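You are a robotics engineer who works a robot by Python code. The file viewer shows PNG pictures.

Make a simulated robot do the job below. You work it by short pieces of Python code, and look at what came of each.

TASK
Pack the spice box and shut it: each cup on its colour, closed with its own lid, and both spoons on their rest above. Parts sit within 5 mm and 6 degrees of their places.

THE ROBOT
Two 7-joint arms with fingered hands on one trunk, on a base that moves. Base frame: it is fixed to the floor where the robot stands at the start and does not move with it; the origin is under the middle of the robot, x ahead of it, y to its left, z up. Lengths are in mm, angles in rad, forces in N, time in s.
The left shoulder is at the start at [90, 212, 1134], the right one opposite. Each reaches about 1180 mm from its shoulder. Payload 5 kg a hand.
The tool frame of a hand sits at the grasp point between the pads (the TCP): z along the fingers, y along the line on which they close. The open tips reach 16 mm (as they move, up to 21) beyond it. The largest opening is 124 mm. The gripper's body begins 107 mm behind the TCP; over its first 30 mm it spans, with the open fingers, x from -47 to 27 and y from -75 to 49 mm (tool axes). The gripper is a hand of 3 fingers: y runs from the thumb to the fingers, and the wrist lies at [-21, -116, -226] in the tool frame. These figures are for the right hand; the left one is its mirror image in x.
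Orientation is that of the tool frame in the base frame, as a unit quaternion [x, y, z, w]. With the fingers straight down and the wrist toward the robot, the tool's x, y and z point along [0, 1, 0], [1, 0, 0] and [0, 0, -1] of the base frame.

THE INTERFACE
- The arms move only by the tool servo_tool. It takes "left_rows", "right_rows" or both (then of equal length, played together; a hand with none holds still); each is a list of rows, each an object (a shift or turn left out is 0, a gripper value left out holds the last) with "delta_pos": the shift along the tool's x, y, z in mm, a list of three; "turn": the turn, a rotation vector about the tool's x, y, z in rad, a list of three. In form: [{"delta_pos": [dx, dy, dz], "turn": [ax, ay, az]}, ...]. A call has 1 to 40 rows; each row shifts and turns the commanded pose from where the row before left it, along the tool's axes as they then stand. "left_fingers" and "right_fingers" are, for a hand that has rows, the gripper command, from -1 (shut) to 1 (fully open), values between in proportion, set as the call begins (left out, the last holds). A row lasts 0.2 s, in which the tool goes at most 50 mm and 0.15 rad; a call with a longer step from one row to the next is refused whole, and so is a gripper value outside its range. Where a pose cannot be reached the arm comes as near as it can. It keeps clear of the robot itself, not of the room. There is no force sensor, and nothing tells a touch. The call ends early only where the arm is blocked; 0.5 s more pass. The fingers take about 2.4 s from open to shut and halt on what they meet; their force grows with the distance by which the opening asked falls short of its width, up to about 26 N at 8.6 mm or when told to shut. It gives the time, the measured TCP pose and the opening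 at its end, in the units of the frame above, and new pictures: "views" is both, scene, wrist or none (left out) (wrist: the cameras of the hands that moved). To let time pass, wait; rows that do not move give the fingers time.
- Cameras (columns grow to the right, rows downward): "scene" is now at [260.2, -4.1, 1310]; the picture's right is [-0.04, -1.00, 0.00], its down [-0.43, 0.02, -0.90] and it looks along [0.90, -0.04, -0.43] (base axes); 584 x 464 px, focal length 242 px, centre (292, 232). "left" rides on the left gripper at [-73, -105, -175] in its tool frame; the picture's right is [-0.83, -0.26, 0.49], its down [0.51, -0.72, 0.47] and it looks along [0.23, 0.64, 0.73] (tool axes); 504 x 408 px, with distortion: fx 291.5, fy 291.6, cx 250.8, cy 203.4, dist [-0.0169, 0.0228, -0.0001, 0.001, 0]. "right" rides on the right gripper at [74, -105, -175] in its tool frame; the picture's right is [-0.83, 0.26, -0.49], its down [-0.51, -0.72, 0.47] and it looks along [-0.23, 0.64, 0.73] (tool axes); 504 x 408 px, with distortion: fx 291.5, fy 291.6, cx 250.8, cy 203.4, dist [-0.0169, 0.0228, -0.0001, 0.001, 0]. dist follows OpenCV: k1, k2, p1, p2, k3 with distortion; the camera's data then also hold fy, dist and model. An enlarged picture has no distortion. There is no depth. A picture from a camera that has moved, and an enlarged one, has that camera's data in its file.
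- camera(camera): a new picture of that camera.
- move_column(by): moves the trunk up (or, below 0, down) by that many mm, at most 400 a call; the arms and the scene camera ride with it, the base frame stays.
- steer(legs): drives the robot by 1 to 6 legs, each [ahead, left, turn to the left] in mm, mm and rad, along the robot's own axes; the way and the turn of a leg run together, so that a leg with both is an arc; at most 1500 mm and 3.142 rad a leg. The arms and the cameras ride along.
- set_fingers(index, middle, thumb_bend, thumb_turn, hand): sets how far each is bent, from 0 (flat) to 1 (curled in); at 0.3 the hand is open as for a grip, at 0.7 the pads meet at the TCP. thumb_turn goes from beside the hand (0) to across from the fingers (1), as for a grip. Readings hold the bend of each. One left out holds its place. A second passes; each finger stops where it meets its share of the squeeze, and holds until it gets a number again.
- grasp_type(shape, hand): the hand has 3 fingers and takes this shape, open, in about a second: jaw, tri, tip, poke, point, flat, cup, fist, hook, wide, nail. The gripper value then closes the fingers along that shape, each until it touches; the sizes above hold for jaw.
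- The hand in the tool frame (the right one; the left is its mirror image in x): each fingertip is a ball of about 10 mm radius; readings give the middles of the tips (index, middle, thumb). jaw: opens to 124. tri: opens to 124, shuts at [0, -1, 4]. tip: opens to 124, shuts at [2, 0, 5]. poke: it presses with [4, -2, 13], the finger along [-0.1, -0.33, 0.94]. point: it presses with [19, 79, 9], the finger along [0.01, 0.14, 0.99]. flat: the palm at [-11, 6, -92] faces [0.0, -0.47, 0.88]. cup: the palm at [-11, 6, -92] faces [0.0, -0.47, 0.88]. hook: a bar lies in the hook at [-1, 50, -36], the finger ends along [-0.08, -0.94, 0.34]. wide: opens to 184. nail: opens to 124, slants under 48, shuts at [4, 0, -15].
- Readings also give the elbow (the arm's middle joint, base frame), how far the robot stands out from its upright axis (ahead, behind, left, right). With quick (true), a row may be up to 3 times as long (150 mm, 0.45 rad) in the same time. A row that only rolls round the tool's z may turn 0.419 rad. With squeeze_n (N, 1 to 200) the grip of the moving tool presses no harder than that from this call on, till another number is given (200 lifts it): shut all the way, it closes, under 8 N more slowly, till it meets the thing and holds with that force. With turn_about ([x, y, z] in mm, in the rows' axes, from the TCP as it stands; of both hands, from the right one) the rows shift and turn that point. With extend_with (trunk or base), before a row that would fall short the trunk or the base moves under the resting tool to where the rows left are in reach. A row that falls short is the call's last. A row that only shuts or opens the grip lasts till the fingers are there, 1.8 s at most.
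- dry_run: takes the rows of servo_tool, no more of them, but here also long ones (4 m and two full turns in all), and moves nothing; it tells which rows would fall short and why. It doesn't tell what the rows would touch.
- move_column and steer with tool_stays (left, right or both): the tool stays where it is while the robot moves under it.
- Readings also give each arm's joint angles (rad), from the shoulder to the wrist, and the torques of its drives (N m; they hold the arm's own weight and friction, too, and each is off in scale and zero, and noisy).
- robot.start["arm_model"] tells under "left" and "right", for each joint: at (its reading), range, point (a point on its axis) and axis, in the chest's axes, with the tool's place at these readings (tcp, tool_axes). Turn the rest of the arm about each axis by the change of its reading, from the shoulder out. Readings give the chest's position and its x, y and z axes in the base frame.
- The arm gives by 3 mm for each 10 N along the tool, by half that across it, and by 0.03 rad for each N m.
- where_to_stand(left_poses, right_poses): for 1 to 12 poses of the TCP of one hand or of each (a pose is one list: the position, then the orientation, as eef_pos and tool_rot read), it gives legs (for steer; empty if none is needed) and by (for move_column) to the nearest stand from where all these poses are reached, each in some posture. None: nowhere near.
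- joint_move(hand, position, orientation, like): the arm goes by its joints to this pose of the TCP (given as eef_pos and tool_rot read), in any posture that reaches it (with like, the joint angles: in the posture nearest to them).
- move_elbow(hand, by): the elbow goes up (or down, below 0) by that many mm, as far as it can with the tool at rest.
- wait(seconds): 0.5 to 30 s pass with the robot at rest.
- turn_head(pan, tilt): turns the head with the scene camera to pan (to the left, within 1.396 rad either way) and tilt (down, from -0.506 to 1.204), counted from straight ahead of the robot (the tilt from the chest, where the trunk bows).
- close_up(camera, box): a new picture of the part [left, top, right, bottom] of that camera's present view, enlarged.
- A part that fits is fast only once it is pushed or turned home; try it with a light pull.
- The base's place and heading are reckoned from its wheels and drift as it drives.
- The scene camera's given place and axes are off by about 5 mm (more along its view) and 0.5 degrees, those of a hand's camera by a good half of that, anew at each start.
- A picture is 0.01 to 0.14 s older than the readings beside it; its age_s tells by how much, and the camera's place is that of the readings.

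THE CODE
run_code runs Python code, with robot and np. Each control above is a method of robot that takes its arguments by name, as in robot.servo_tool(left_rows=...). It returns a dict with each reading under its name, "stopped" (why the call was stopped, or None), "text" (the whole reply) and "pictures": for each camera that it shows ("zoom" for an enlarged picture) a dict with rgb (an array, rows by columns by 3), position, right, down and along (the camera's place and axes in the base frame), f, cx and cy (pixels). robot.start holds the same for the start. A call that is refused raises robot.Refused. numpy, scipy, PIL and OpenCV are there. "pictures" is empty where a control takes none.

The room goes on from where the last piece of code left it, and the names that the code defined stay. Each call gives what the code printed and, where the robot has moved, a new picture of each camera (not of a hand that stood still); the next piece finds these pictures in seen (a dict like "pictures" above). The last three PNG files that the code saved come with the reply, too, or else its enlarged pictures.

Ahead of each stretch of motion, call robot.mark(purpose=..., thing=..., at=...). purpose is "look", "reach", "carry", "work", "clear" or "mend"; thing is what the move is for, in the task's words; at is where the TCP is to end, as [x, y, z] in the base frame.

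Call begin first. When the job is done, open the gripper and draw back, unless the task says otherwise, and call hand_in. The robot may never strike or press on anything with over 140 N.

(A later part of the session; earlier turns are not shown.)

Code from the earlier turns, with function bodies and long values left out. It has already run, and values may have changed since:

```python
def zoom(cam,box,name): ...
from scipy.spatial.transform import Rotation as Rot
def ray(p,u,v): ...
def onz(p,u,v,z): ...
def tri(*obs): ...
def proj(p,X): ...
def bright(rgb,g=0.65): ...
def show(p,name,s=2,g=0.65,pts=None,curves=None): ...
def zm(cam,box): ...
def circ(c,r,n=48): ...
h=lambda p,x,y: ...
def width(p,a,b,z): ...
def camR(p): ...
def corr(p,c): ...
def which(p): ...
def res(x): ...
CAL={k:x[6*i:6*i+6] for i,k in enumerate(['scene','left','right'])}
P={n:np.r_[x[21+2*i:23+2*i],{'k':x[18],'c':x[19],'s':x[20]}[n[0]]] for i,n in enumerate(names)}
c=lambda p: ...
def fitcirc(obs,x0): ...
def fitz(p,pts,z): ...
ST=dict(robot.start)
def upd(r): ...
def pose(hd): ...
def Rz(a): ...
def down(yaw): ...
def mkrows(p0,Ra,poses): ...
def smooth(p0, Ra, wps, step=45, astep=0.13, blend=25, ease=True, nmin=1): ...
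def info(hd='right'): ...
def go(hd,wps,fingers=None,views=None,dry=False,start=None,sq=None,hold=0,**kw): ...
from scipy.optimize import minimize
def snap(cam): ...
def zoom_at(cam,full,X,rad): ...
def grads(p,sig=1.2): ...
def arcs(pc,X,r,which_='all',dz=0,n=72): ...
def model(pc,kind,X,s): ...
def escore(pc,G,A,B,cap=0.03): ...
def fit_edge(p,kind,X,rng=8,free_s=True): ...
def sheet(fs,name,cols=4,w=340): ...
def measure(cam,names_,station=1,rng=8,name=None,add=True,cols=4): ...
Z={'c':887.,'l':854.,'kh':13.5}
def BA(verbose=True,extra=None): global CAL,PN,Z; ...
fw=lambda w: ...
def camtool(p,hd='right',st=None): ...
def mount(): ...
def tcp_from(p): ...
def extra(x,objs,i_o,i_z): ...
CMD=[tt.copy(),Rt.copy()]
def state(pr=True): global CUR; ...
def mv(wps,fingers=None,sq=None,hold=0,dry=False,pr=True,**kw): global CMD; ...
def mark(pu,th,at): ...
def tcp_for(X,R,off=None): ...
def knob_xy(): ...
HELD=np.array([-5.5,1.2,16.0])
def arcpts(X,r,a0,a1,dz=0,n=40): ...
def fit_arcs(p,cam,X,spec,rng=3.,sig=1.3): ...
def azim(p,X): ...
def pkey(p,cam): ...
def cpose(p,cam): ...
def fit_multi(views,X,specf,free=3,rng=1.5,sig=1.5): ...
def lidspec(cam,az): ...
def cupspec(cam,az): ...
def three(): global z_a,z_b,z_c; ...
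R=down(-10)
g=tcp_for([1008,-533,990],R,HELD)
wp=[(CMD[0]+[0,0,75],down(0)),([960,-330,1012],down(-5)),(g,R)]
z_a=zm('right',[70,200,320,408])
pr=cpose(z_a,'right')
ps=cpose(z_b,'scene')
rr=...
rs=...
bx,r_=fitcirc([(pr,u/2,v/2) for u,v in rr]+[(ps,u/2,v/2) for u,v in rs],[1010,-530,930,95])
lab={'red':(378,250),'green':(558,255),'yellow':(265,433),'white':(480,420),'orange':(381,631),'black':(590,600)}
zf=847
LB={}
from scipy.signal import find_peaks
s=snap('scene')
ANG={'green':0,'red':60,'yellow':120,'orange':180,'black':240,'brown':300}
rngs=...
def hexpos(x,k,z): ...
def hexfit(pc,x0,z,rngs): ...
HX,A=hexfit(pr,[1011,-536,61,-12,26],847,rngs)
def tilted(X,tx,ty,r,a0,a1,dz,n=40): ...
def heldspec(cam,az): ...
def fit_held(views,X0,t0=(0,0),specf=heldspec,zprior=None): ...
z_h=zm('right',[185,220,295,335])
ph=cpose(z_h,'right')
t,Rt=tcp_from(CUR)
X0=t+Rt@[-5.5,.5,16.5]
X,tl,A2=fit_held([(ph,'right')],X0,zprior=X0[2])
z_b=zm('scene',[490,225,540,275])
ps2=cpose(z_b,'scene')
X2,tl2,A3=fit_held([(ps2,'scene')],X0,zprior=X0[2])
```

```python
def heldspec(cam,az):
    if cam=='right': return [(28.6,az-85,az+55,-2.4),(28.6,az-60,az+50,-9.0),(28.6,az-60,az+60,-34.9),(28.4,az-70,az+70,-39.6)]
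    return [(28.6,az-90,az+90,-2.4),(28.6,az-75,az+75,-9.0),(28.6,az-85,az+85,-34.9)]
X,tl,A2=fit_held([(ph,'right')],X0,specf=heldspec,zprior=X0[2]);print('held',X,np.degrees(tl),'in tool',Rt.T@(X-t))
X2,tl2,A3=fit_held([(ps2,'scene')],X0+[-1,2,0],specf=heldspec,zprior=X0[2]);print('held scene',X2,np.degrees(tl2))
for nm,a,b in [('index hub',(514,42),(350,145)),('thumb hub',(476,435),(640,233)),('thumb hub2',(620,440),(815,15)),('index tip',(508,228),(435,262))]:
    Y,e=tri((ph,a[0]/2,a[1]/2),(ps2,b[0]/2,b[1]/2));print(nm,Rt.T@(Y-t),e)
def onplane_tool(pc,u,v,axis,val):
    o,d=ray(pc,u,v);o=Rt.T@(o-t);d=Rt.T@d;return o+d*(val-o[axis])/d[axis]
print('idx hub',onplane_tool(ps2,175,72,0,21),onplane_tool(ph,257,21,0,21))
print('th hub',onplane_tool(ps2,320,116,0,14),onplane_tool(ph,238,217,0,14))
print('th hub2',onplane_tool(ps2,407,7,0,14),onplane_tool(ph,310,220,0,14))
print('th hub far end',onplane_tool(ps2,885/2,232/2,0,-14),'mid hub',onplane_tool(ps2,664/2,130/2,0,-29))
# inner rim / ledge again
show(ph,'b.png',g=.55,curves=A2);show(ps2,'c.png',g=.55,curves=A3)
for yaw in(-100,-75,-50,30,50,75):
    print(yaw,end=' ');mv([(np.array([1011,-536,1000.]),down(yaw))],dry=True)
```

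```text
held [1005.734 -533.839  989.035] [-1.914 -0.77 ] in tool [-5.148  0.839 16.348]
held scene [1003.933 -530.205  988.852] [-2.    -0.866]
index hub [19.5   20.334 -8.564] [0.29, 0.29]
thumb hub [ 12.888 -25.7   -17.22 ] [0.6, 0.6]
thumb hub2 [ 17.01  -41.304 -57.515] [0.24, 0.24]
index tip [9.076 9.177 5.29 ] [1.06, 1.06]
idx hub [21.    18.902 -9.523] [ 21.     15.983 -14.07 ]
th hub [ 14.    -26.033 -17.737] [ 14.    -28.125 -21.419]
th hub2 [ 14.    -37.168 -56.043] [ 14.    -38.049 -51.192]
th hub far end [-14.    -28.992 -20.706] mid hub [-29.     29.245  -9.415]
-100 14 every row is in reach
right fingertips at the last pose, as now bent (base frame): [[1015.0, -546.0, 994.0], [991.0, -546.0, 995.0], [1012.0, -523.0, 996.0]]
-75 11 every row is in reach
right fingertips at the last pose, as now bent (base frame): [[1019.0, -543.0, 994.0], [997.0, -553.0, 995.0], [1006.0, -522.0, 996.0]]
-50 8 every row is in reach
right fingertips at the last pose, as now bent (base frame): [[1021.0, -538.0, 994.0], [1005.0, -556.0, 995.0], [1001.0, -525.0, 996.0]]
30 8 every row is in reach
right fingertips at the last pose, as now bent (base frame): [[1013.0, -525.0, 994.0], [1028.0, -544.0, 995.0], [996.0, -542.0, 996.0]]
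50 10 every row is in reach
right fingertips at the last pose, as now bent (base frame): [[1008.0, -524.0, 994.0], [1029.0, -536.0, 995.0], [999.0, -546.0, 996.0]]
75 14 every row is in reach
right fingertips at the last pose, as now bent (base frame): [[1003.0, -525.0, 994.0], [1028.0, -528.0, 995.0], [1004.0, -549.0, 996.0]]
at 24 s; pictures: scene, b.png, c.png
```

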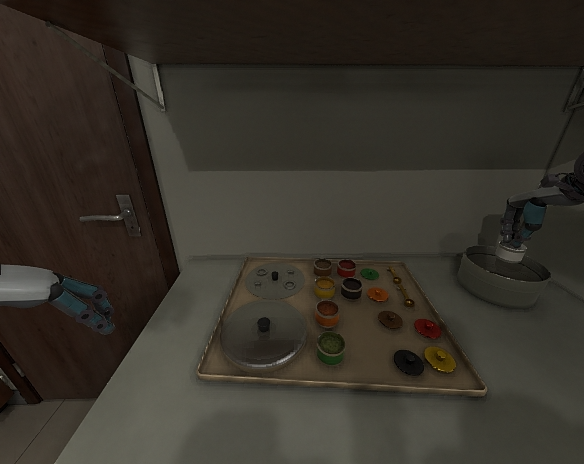

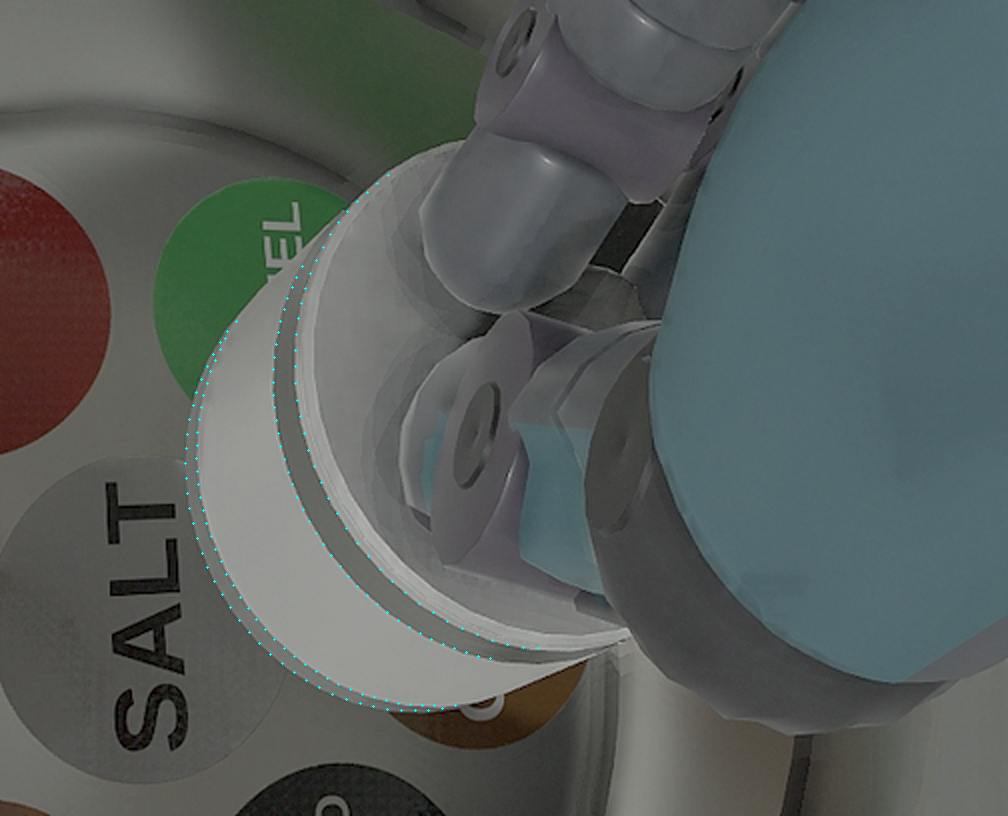

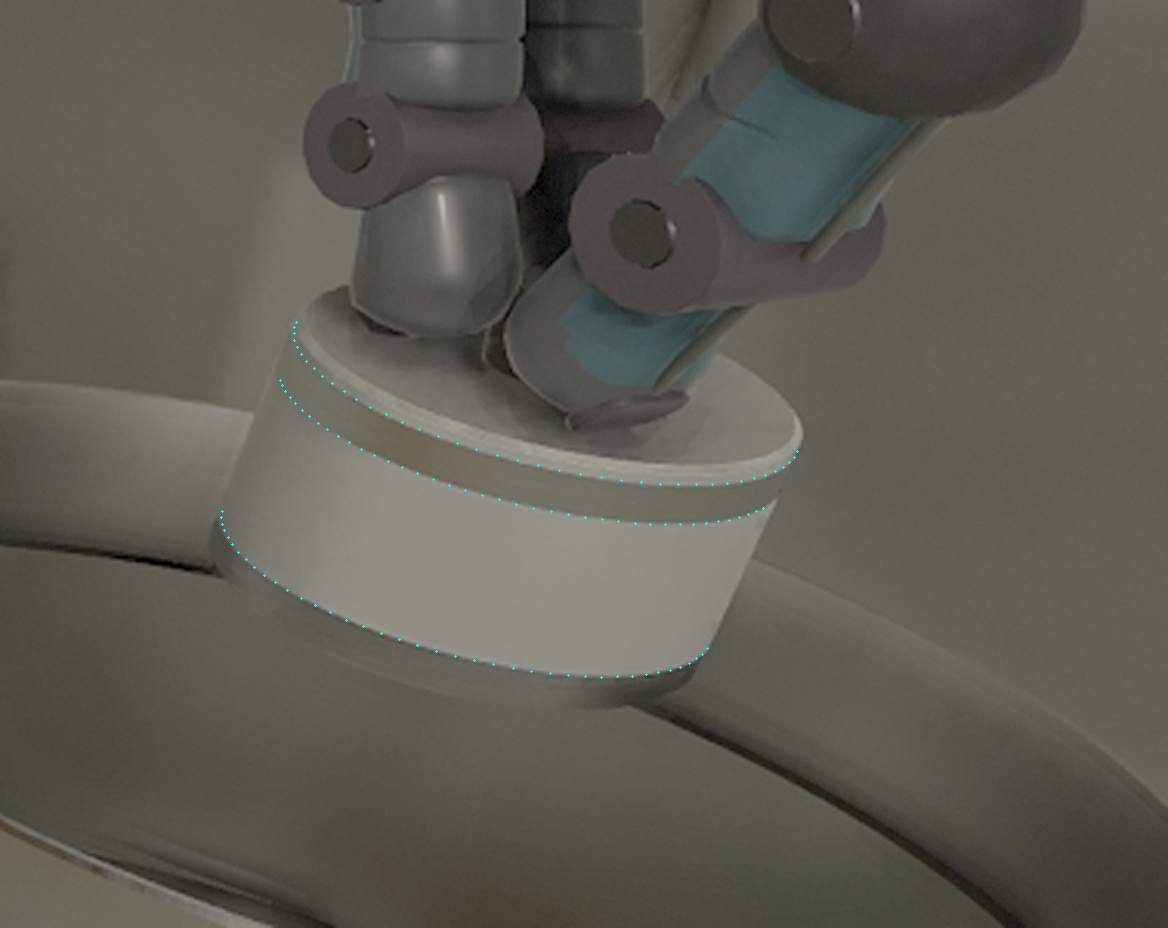

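```python
def level_to(X,tl,target,Rt,t,extra_yaw=0):
    # X,tl: held thing's point and tilt as seen from camera pose (t,Rt); returns the command that puts it level on target
    off=Rt.T@(X-t)
    Q=Rz(extra_yaw)@Rot.from_rotvec([tl[0],tl[1],0]).inv().as_matrix()
    Rn=Q@CMD[1]
    cur=CMD[0]+CMD[1]@off
    return cur+(np.array(target)-X)-Rn@off,Rn
g,Rn=level_to(X,tl,[HX[0],HX[1],847+40.7+5],Rt,t)
mark('carry','white cup',g-[0,0,6])
r=mv([(g+[0,0,60],Rn),(g,Rn)],step=20)
z_a=zm('right',[100,170,330,400]);pr=cpose(z_a,'right');z_h=zm('right',[185,220,295,335]);ph=cpose(z_h,'right')
t,Rt=tcp_from(CUR);X0=t+Rt@[-5.1,.8,16.35]
X,tl,A2=fit_held([(ph,'right')],X0,zprior=X0[2]);print('held',X,np.degrees(tl),'in tool',Rt.T@(X-t))
for z in(844,847):
    x,A=hexfit(pr,HX,z,{'yellow':(-170,60),'orange':(-100,90),'red':(90,220),'black':(90,200)});print(z,x)
show(pr,'a.png',g=.55,curves=[A]+A2)
z_b=zm('scene',[460,225,555,310]);show(z_b,'b.png',g=.55)
```

```text
cmd [1013.506 -530.293  909.828] cam-cmd [-2.496 -0.599 -0.278] read-cmd [-2.706  0.793 -0.728] rot err [ 0.047  0.061 -0.142] w 7.0 elbow [453.1, -553.6, 1154.1] t 25.4
held [1010.467 -535.661  893.093] [-0.342 -0.305] in tool [-5.301  0.637 16.29 ]
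844 [1011.244 -536.671   59.996  -12.07    26.136]
847 [1010.156 -535.611   59.273  -12.074   25.822]
at 25 s; pictures: scene, right, a.png, b.png
```

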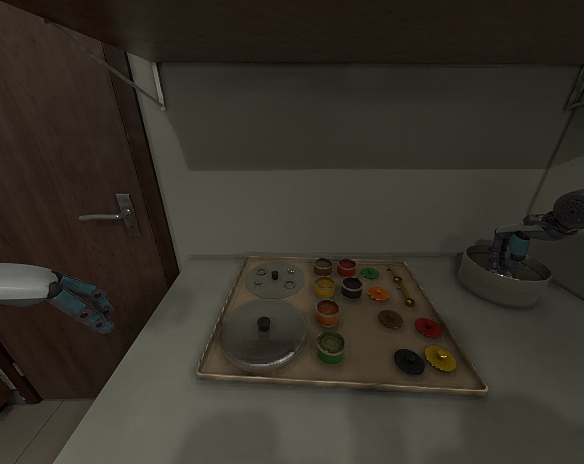

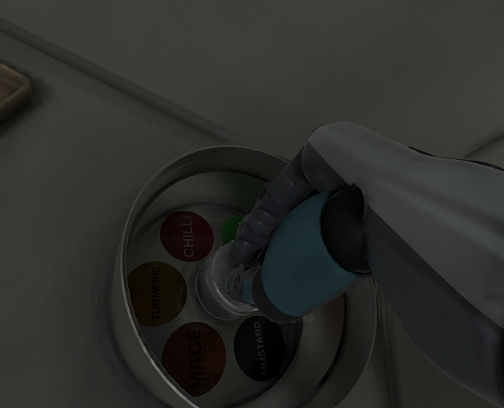

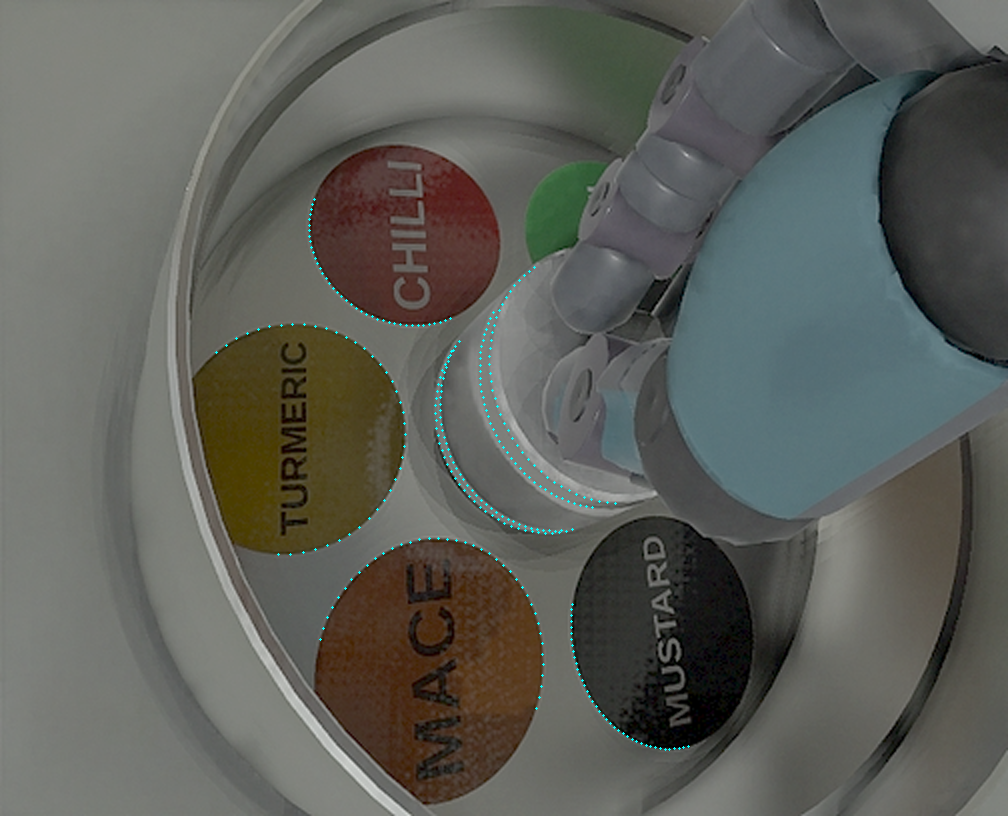

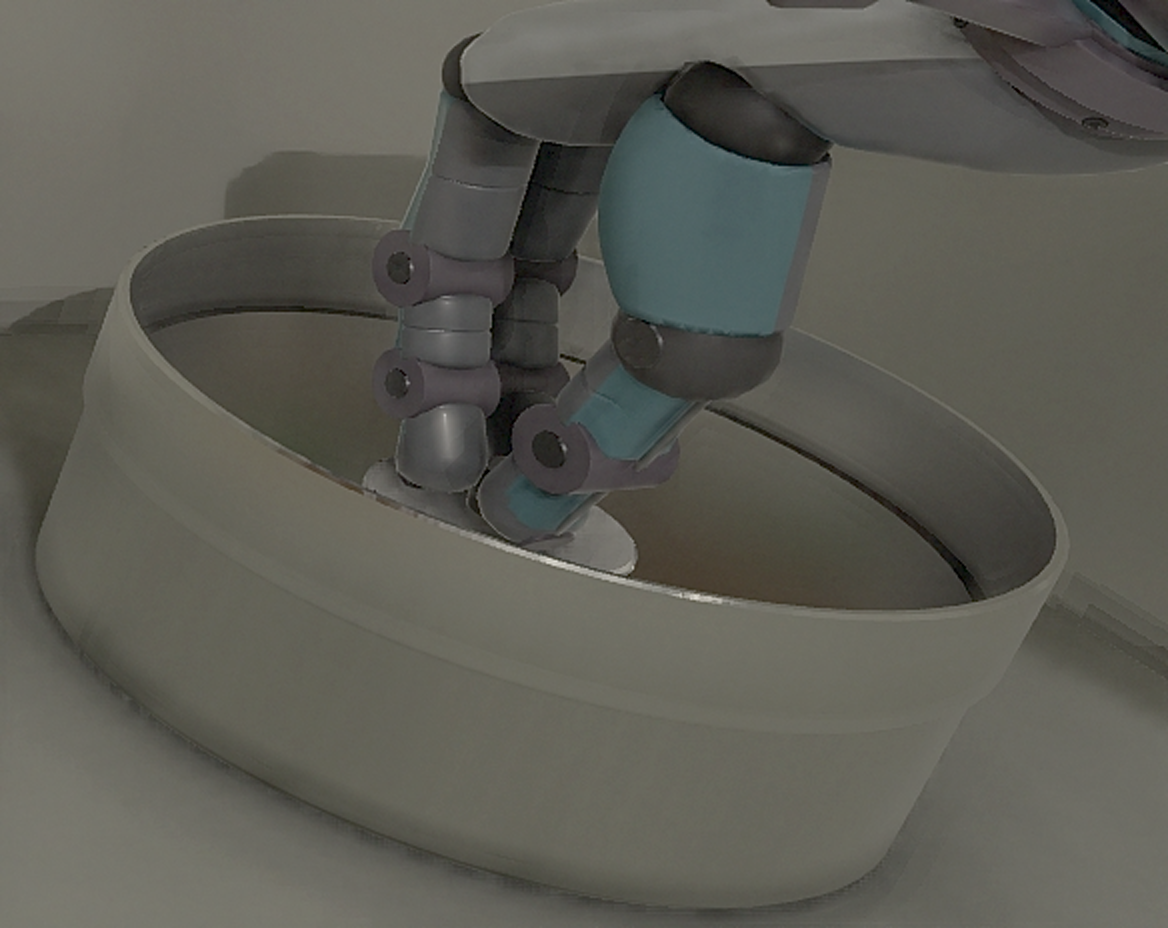

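```python
g=CMD[0]+[0.2,-0.4,-8.4];Rn=CMD[1]
r=mv([(g,Rn)],step=3,hold=1)
print(ST['right_joint torques'])
z_h=zm('right',[185,220,295,335]);ph=cpose(z_h,'right');t,Rt=tcp_from(CUR);X0=t+Rt@[-5.1,.8,16.35]
X,tl,A2=fit_held([(ph,'right')],X0,zprior=X0[2]);print('held',X,np.degrees(tl),'in tool',Rt.T@(X-t))
z_a=zm('right',[100,170,330,400]);pr=cpose(z_a,'right')
for z in(844,845,847):
    x,A=hexfit(pr,HX,z,{'yellow':(-170,60),'orange':(-100,90),'red':(90,220),'black':(90,200)});print(z,x)
show(ph,'a.png',g=.55,curves=A2)
```

```text
cmd [1013.706 -530.693  901.428] cam-cmd [-2.223 -0.233  1.57 ] read-cmd [-2.306 -0.107  0.872] rot err [ 0.038 -0.124 -0.156] w 7.1 elbow [453.1, -553.4, 1151.3] t 26.7
[26.46, 6.78, 18.99, 1.09, 0.06, 0.78, 0.7]
held [1011.128 -535.645  886.531] [-0.905 -0.218] in tool [-5.225  0.762 16.298]
844 [1011.523 -536.667   60.063  -12.122   26.151]
845 [1011.147 -536.302   59.815  -12.122   26.043]
847 [1010.396 -535.574   59.321  -12.123   25.83 ]
at 27 s; pictures: scene, right, a.png
```

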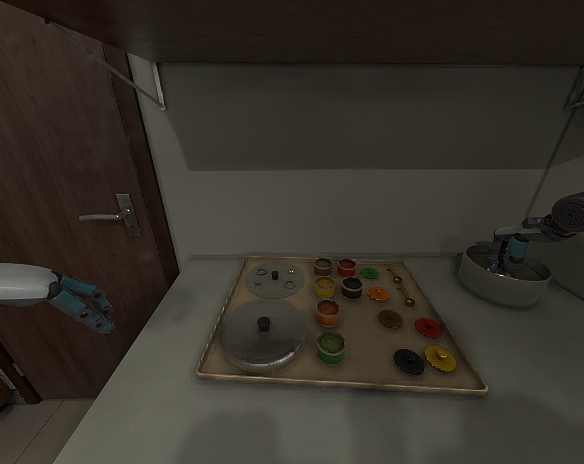

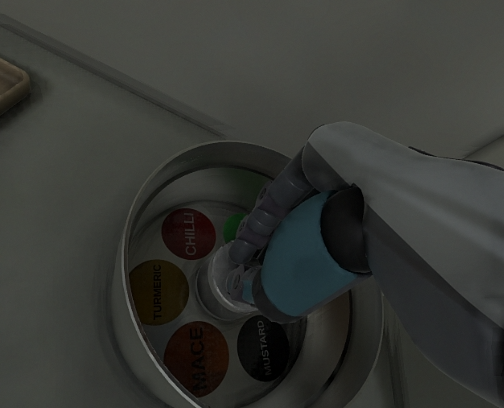

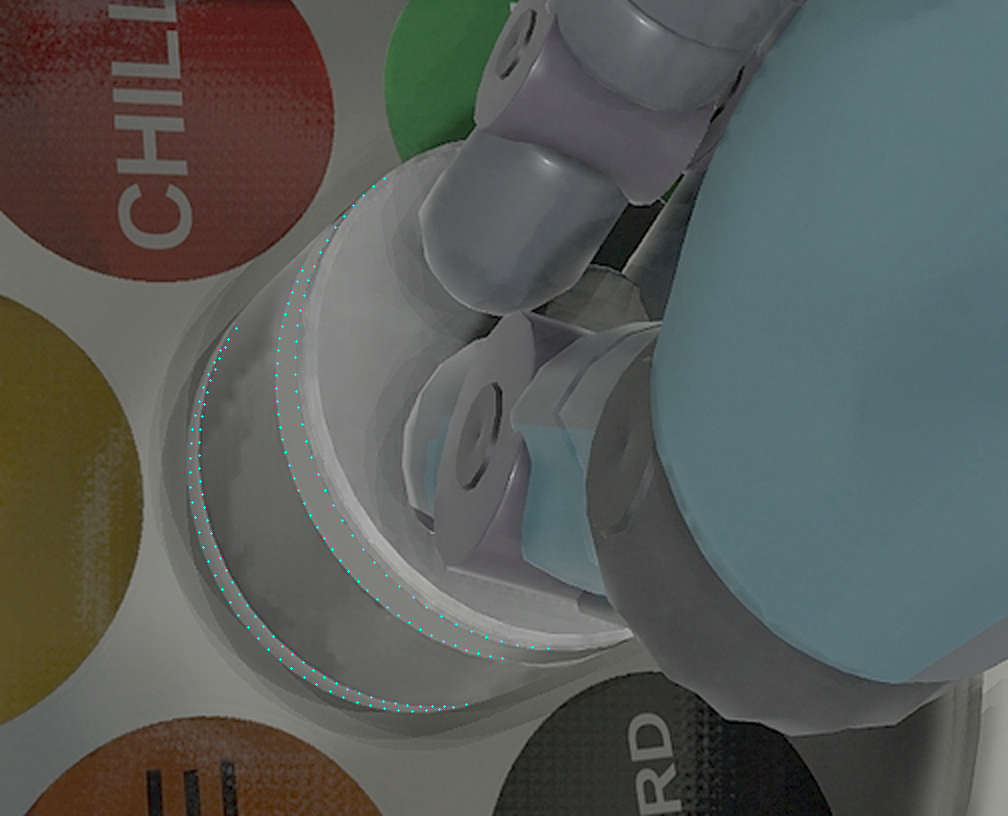

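```python
HEX=np.array([1011.1,-536.3,59.8,-12.1,26.05]);ZF=845.3
zw=zm('right',[0,0,504,408]);pw=cpose(zw,'right');show(pw,'a.png',g=.45)
mark('clear','white cup',CMD[0]+[0,0,70])
r=mv([],fingers=fw(18),hold=1);print(ST['right_fingertips'])
KN=np.array([-5.0,1.0,15.6])
R=down(5);g=tcp_for(P['l_brown'],R,KN)+[1.0,-0.3,0.6]
up=CMD[0].copy();up[2]=975
mark('reach','brown lid',g)
r=mv([(CMD[0]+[0,0,18],CMD[1]),(up,down(-8)),([960,-380,975],down(-2)),(g+[0,0,60],R),(g+[0,0,22],R)],fingers=fw(24),step=40,blend=25)
m=measure('right',['c_green','c_orange','c_yellow','c_black','c_red','l_brown','l_black'],name='b.png',rng=3,add=False)
```

```text
cmd [1013.706 -530.693  901.428] cam-cmd [-2.112  0.008  1.061] read-cmd [-2.106  0.093  0.472] rot err [ 0.027 -0.144 -0.129] w 21.8 elbow [453.1, -553.4, 1151.3] t 28.2
[[9.0, 15.8, 3.9], [-16.0, 18.7, 4.4], [1.0, -20.7, 2.8]]
cmd [ 893.809 -158.789  889.702] cam-cmd [-2.49   0.79   0.268] read-cmd [-2.809  1.389 -0.602] rot err [-0.081  0.152 -0.144] w 21.5 elbow [501.0, -531.1, 1163.7] t 31.7
right c_orange [906.505  -5.016 885.124] d [-0.081  0.396] s 1.009 sc 0.253
right c_yellow [1006.135  -16.632  885.124] d [0.162 0.513] s 1.011 sc 0.264
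right c_black [997.042 -92.198 885.124] d [0.078 0.268] s 1.009 sc 0.367
right c_red [1096.71  -103.955  885.124] d [0.405 0.166] s 1.010 sc 0.289
right l_brown [ 894.027 -162.705  851.502] d [-0.213  0.677] s 1.004 sc 0.157
at 32 s; pictures: scene, right, a.png, b.png
```

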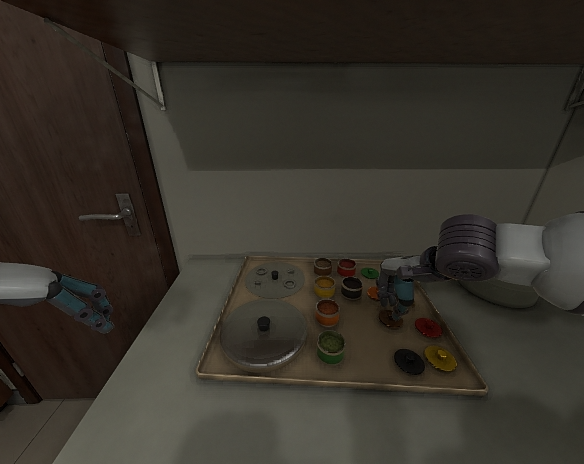

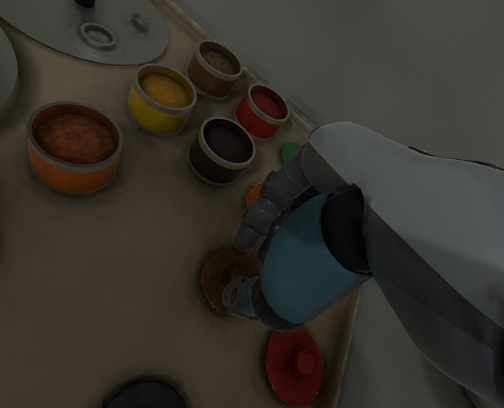

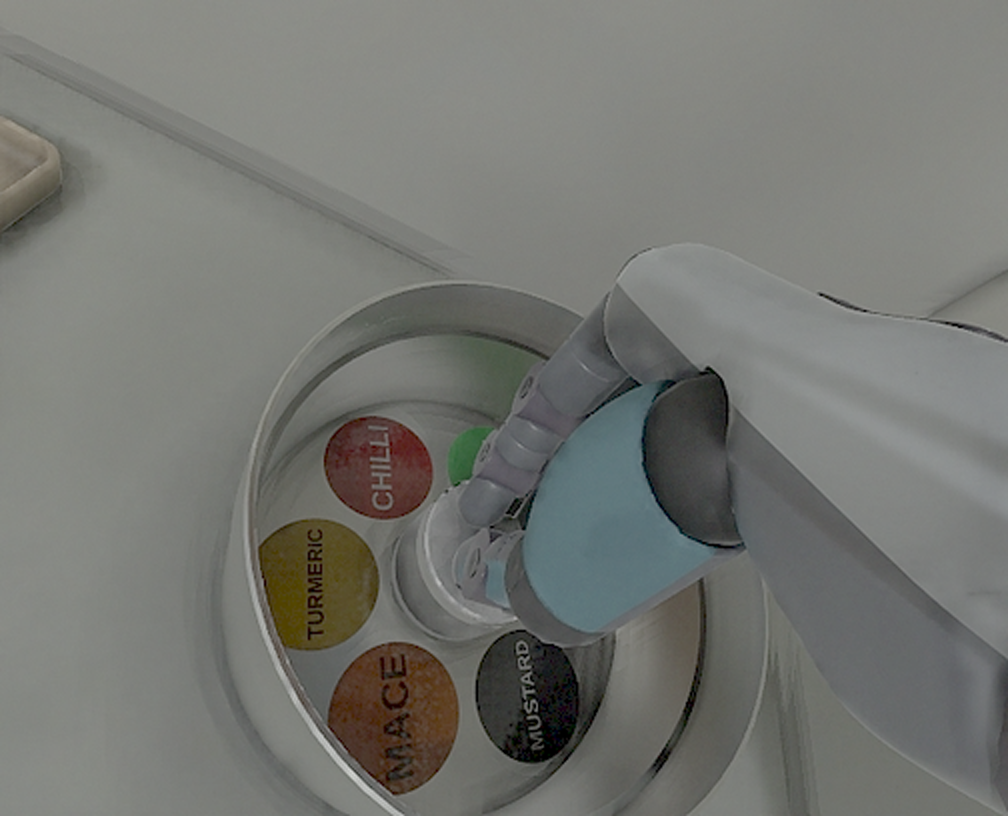

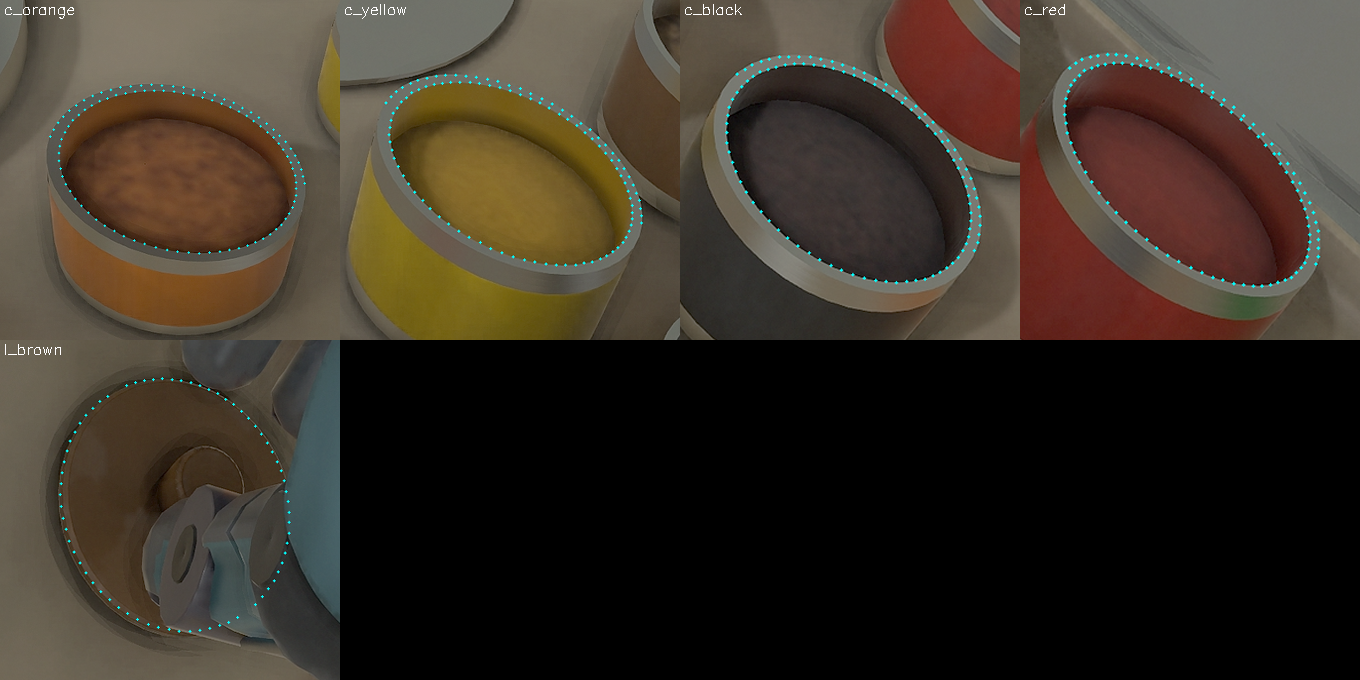

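```python
def sync(k=0.7):
    t,Rt=tcp_from(CUR);e=.6*t+.4*np.array(ST['right_eef_pos'])-CMD[0]
    CMD[0]=CMD[0]+k*e
    CMD[1]=Rot.from_rotvec(.5*Rot.from_matrix(Rt@CMD[1].T).as_rotvec()).as_matrix()@CMD[1]
KN=np.array([-5.0,1.0,15.9])
def hview():
    p=zm('right',[185,220,295,335]);return corr(p,CAL['right'])
def cupspec(cam,az):
    return [(28.6,az-55,az+45,-0.3),(28.6,az-70,az+55,-6.8),(28.6,az-70,az+65,-32.7),(28.4,az-70,az+70,-37.4)]
def lidspec(cam,az): return {'right':[(28.6,az-85,az+60,-1.8)],'scene':[(28.6,az-100,az+100,-1.8)]}[cam]
def take_lid(k,R,X):
    t,Rt=tcp_from(CUR)
    g=CMD[0]+(np.array(X)-R@KN-t);g[2]=(g[2]+(Z['l']+KN[2]+CMD[0][2]-ST['right_eef_pos'][2]))/2
    mark('reach',k+' lid',g)
    mv([(g+[0,0,8],R),(g,R)],step=8,blend=3)
    mv([],fingers=-1,sq=12,hold=3);print(ST['right_fingertips'],knob_xy())
def over_cup(k,R,via=None):
    g=tcp_for(P['c_'+k]+[0,0,2.2],R,np.array([-5.2,.8,16.3]))
    mark('carry',k+' lid',g)
    a=CMD[0].copy();a[2]=935;b=g.copy();b[2]=935
    mv([(a,CMD[1]),(b,R),(g+[0,0,12.5],R)],step=35,blend=20)
    return look_lid(k)
def look_lid(k):
    ph=hview();t,Rt=tcp_from(CUR)
    Xl,Al=fit_multi([(ph,'right')],t+Rt@[-5.2,.8,16.3],lidspec,free=2,rng=2)
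    Xc,Ac=fit_multi([(ph,'right')],P['c_'+k],cupspec,free=2,rng=2.4)
    print('hand cam: lid',Xl,'in tool',Rt.T@(Xl-t),'cup',Xc,'lid-cup',Xl-Xc)
    show(ph,'a.png',g=.5,curves=Al+Ac)
    s=snap('scene');ps=corr(zoom_at('scene',s,P['c_'+k],35),CAL['scene'])
    Xl2,Al=fit_multi([(ps,'scene')],Xl,lidspec,free=2,rng=2.4)
    Xc2,Ac=fit_multi([(ps,'scene')],P['c_'+k],cupspec,free=2,rng=1.6)
    print('scene: lid',Xl2,'cup',Xc2,'lid-cup',Xl2-Xc2)
    show(ps,'b.png',g=.5,curves=Al+Ac)
    return Xl-Xc,Xl2-Xc2
sync();R=down(5)
take_lid('brown',R,[894.1,-163.0,851.5])
d=over_cup('brown',R)
```

```text
cmd [ 893.326 -158.175  867.512] cam-cmd [ 0.484 -0.404  1.539] read-cmd [ 0.674 -0.725  0.288] rot err [-0.062  0.157 -0.143] w 21.5 elbow [506.3, -528.8, 1152.9] t 32.9
cmd [ 893.326 -158.175  867.512] cam-cmd [ 0.495 -0.096  1.684] read-cmd [ 0.674 -0.325  0.588] rot err [-0.021  0.117 -0.147] w 5.1 elbow [506.3, -528.8, 1152.9] t 34.0
[[9.5, 10.7, 4.0], [-16.2, 16.6, 4.3], [0.2, -13.8, 5.8]] (array([-5.902,  2.532]), np.float64(17.434448431896495))
cmd [1104.026  -23.699  916.124] cam-cmd [ 0.155 -0.949  0.849] read-cmd [ 0.174 -1.501  0.376] rot err [ 0.005  0.044 -0.103] w 4.0 elbow [682.4, -372.4, 1185.5] t 36.9
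hand cam: lid [1106.385  -29.419  900.672] in tool [-4.945  1.801 16.299] cup [1105.469  -28.128  885.124] lid-cup [ 0.916 -1.291 15.548]
scene: lid [1104.261  -29.958  900.672] cup [1106.26   -28.621  885.124] lid-cup [-1.999 -1.337 15.548]
at 37 s; pictures: scene, right, a.png, b.png
```

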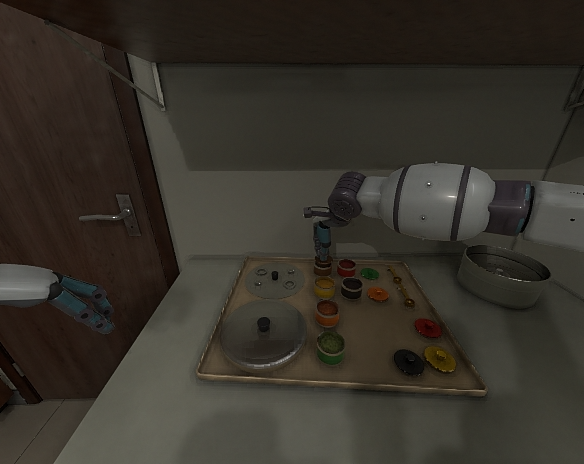

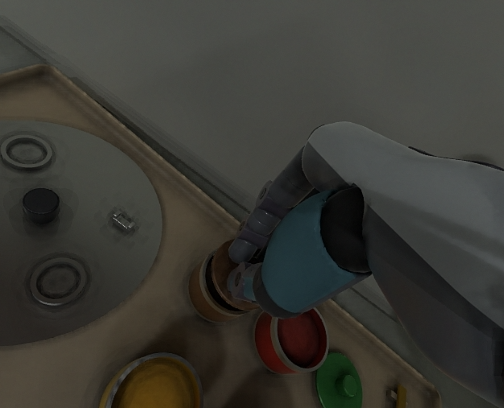

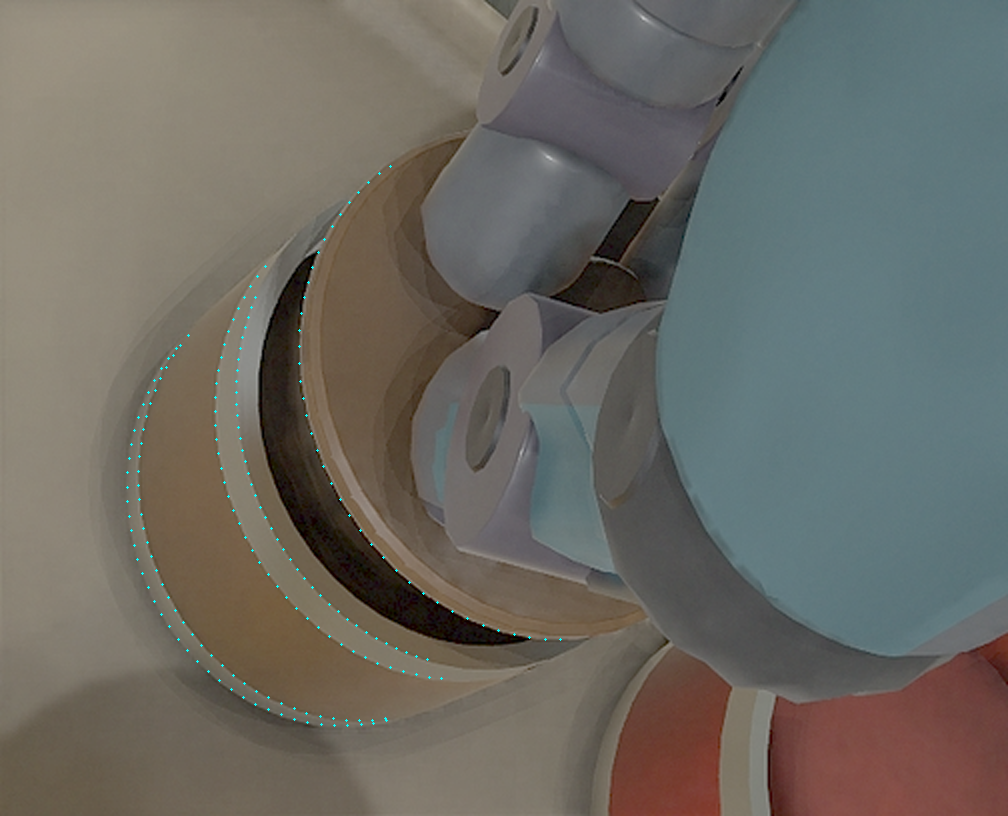

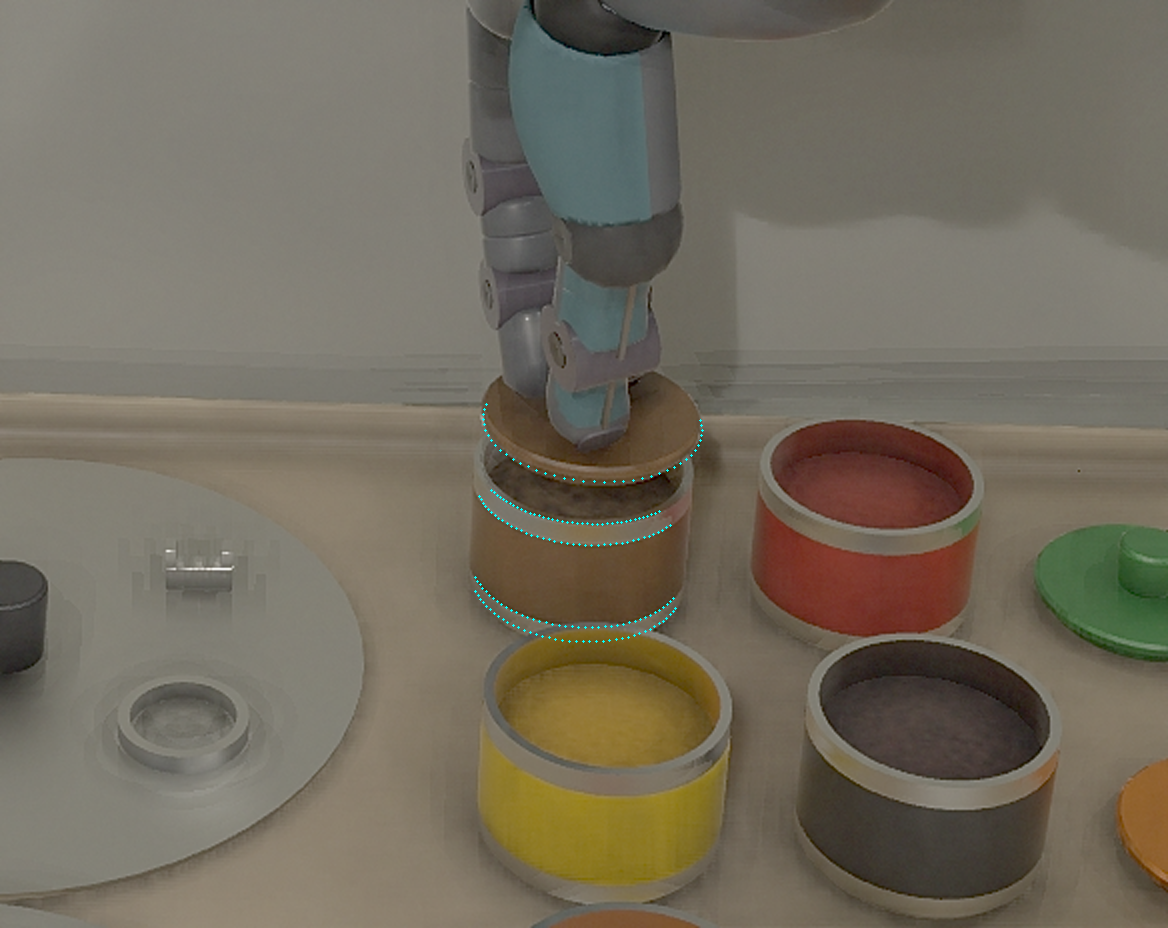

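```python
ph=hview();ps=corr(zm('scene',[300,245,349,284]),CAL['scene']);pl=corr(zm('left',[212,5,262,65]),CAL['left'])
def lidspec(cam,az):
    if cam=='right': return [(28.6,az-85,az+60,-1.8)]
    return [(28.6,az-125,az-50,-1.2),(28.6,az+50,az+125,-1.2),(28.6,az-50,az+50,-2.2),(27.8,az-60,az+60,0)]
V=[]
for pc,cam in((ph,'right'),(ps,'scene'),(pl,'left')):
    Xc,Ac=fit_multi([(pc,cam)],P['c_brown'],cupspec,free=2,rng=2.)
    q=dict(pc);q['position']=pc['position']+P['c_brown']-Xc;V.append((q,cam));print(cam,Xc)
X,tl,A=fit_held(V,P['c_brown']+[1.5,-1.5,14.5],specf=lidspec);print(X-P['c_brown'],np.degrees(tl))
for i in range(3): show(V[i][0],'abc'[i]+'.png',g=.5,curves=[A[i],np.vstack([arcpts(P['c_brown'],*s)[0] for s in cupspec(0,azim(V[i][0],X))])])
```

```text
right [1105.465  -28.163  885.124]
scene [1105.839  -28.543  885.124]
left [1106.13   -26.43   885.124]
[ 0.851 -1.16  16.043] [ 0.363 -0.899]
at 37 s; pictures: a.png, b.png, c.png
```

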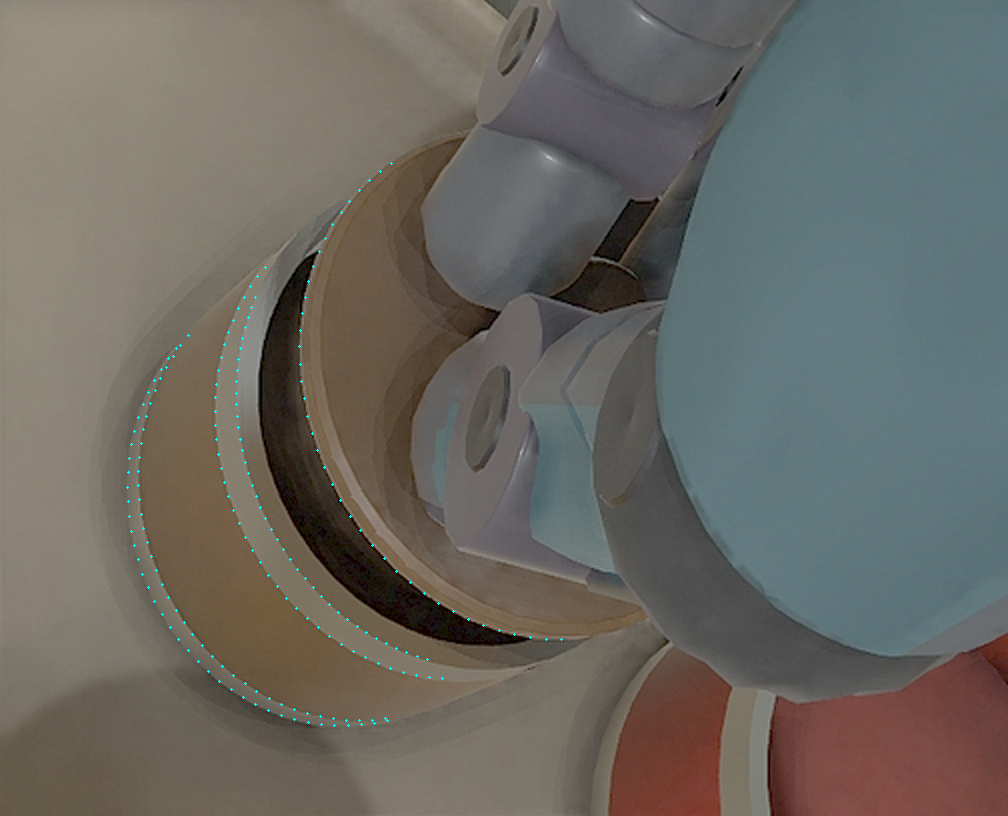

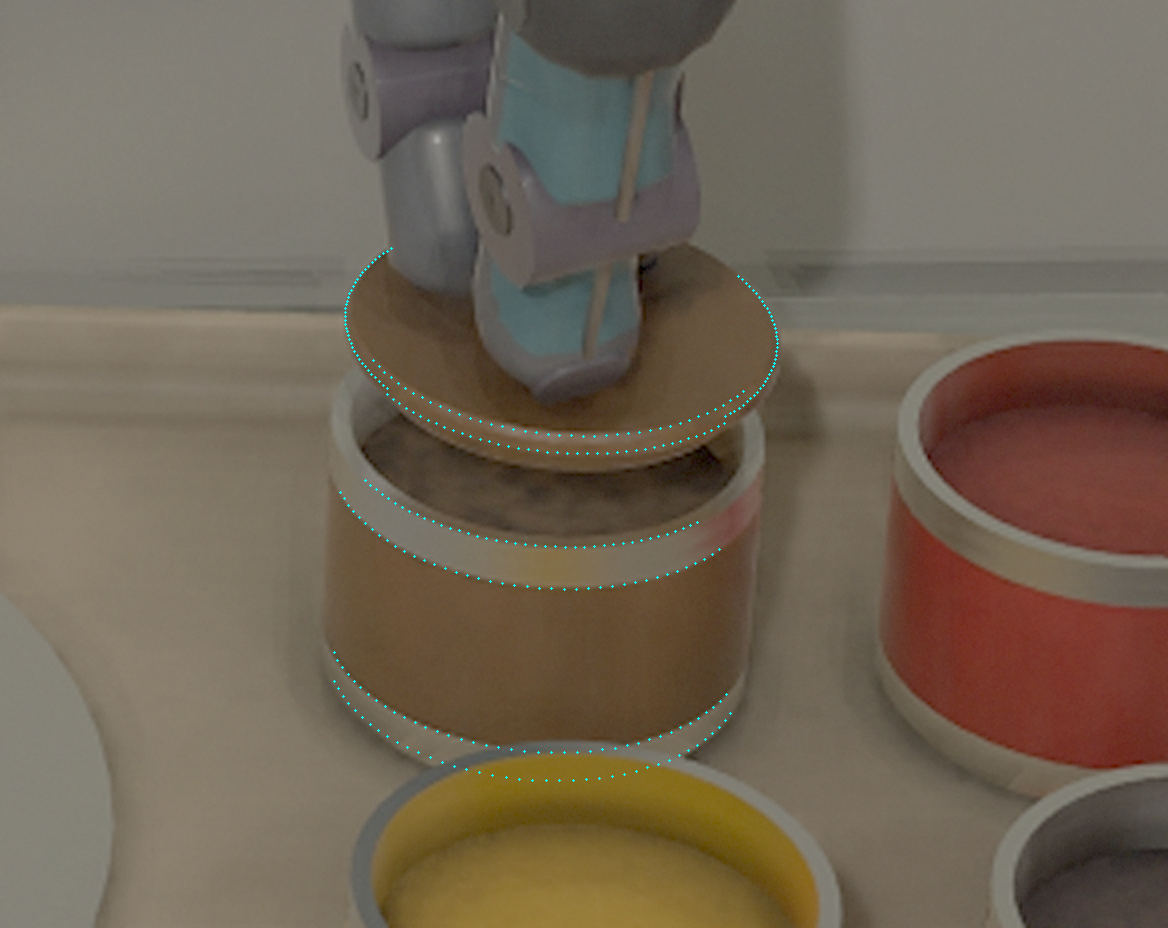

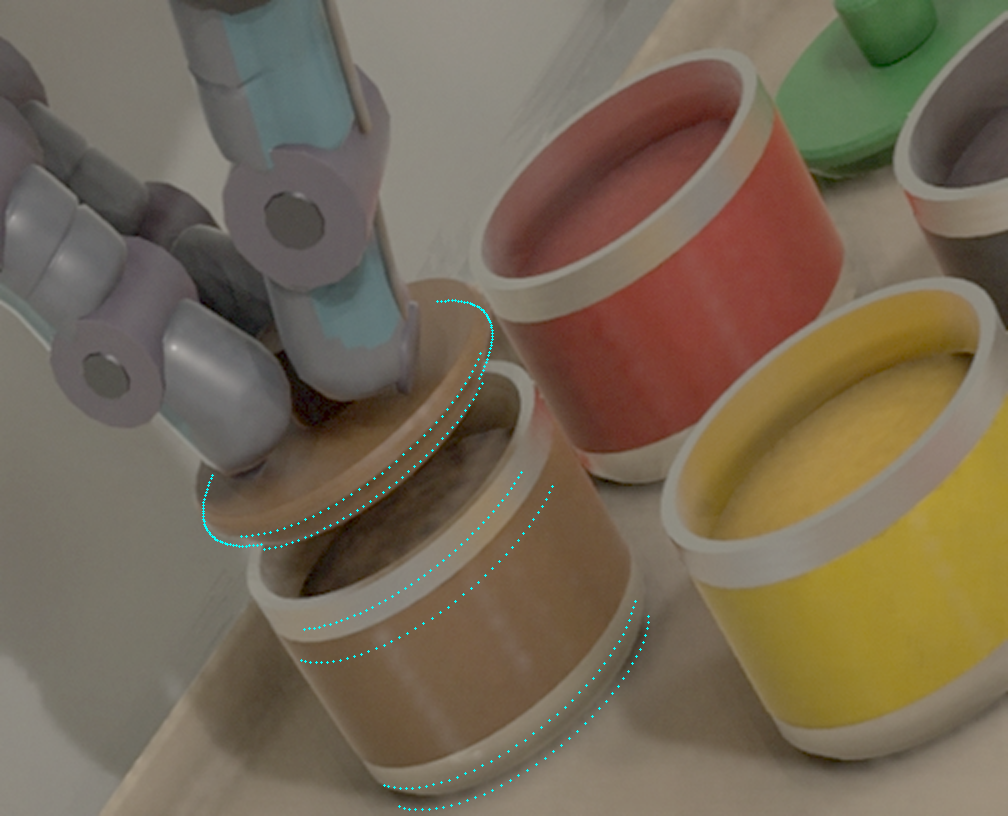

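```python
def press(k,d):
    R=CMD[1];s=CMD[0]-[d[0],d[1],d[2]-2.4]
    mark('work','press the '+k+' lid home and try it with a light pull',s-[0,0,6])
    mv([(s+[0,0,8],R),(s-[0,0,6],R)],step=4,blend=2,hold=2);print(ST['right_joint torques'])
    ph=hview();show(ph,'c.png',g=.5)
    mv([(s+[0,0,10],R)],step=4,ease=False)
    return look_held()
def look_held():
    ph=hview();t,Rt=tcp_from(CUR);X0=t+Rt@[-5.1,.8,16.35]
    X,tl,A2=fit_held([(ph,'right')],X0,zprior=X0[2]);print('held',X,'tilt',np.degrees(tl),'in tool',Rt.T@(X-t),'tips',ST['right_fingertips'])
    show(ph,'a.png',g=.5,curves=A2)
    s=snap('scene');p=zoom_at('scene',s,X-[0,0,15],35)
    if p is not None: show(p,'b.png',g=.5)
    return X,tl,t,Rt
H=press('brown',[0.9,-1.2,15.8])
print('back wall',[onz(pw,u/2,v/2,843.3) for u,v in[(10,48),(200,148),(440,268)]])
print('right wall',[onz(pw,u/2,v/2,843.3) for u,v in[(783,660),(803,810)]])
```

```text
cmd [1103.126  -22.499  896.724] cam-cmd [-1.237 -1.132  6.565] read-cmd [-0.726 -1.901  7.276] rot err [ 0.15  -0.128 -0.133] w 6.1 elbow [683.0, -371.8, 1177.8] t 38.8
[34.65, 3.6, 15.19, -0.14, 0.26, 0.06, 0.5]
cmd [1103.126  -22.499  912.724] cam-cmd [-0.227 -1.253 -1.354] read-cmd [ 0.174 -1.201 -1.024] rot err [ 0.024  0.118 -0.098] w 6.0 elbow [681.8, -372.6, 1182.0] t 40.2
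held [1104.782  -28.666  895.044] tilt [-0.129 -0.609] in tool [-5.068  1.489 16.32 ] tips [[7.9, 8.8, 4.8], [-16.5, 14.9, 5.2], [0.6, -11.8, 2.8]]
back wall [array([1204.501, -257.821,  843.3  ]), array([1198.44 , -351.213,  843.3  ]), array([1194.23 , -494.536,  843.3  ])]
right wall [array([1019.297, -744.022,  843.3  ]), array([ 948.11 , -741.672,  843.3  ])]
at 40 s; pictures: scene, right, c.png, a.png, b.png
```

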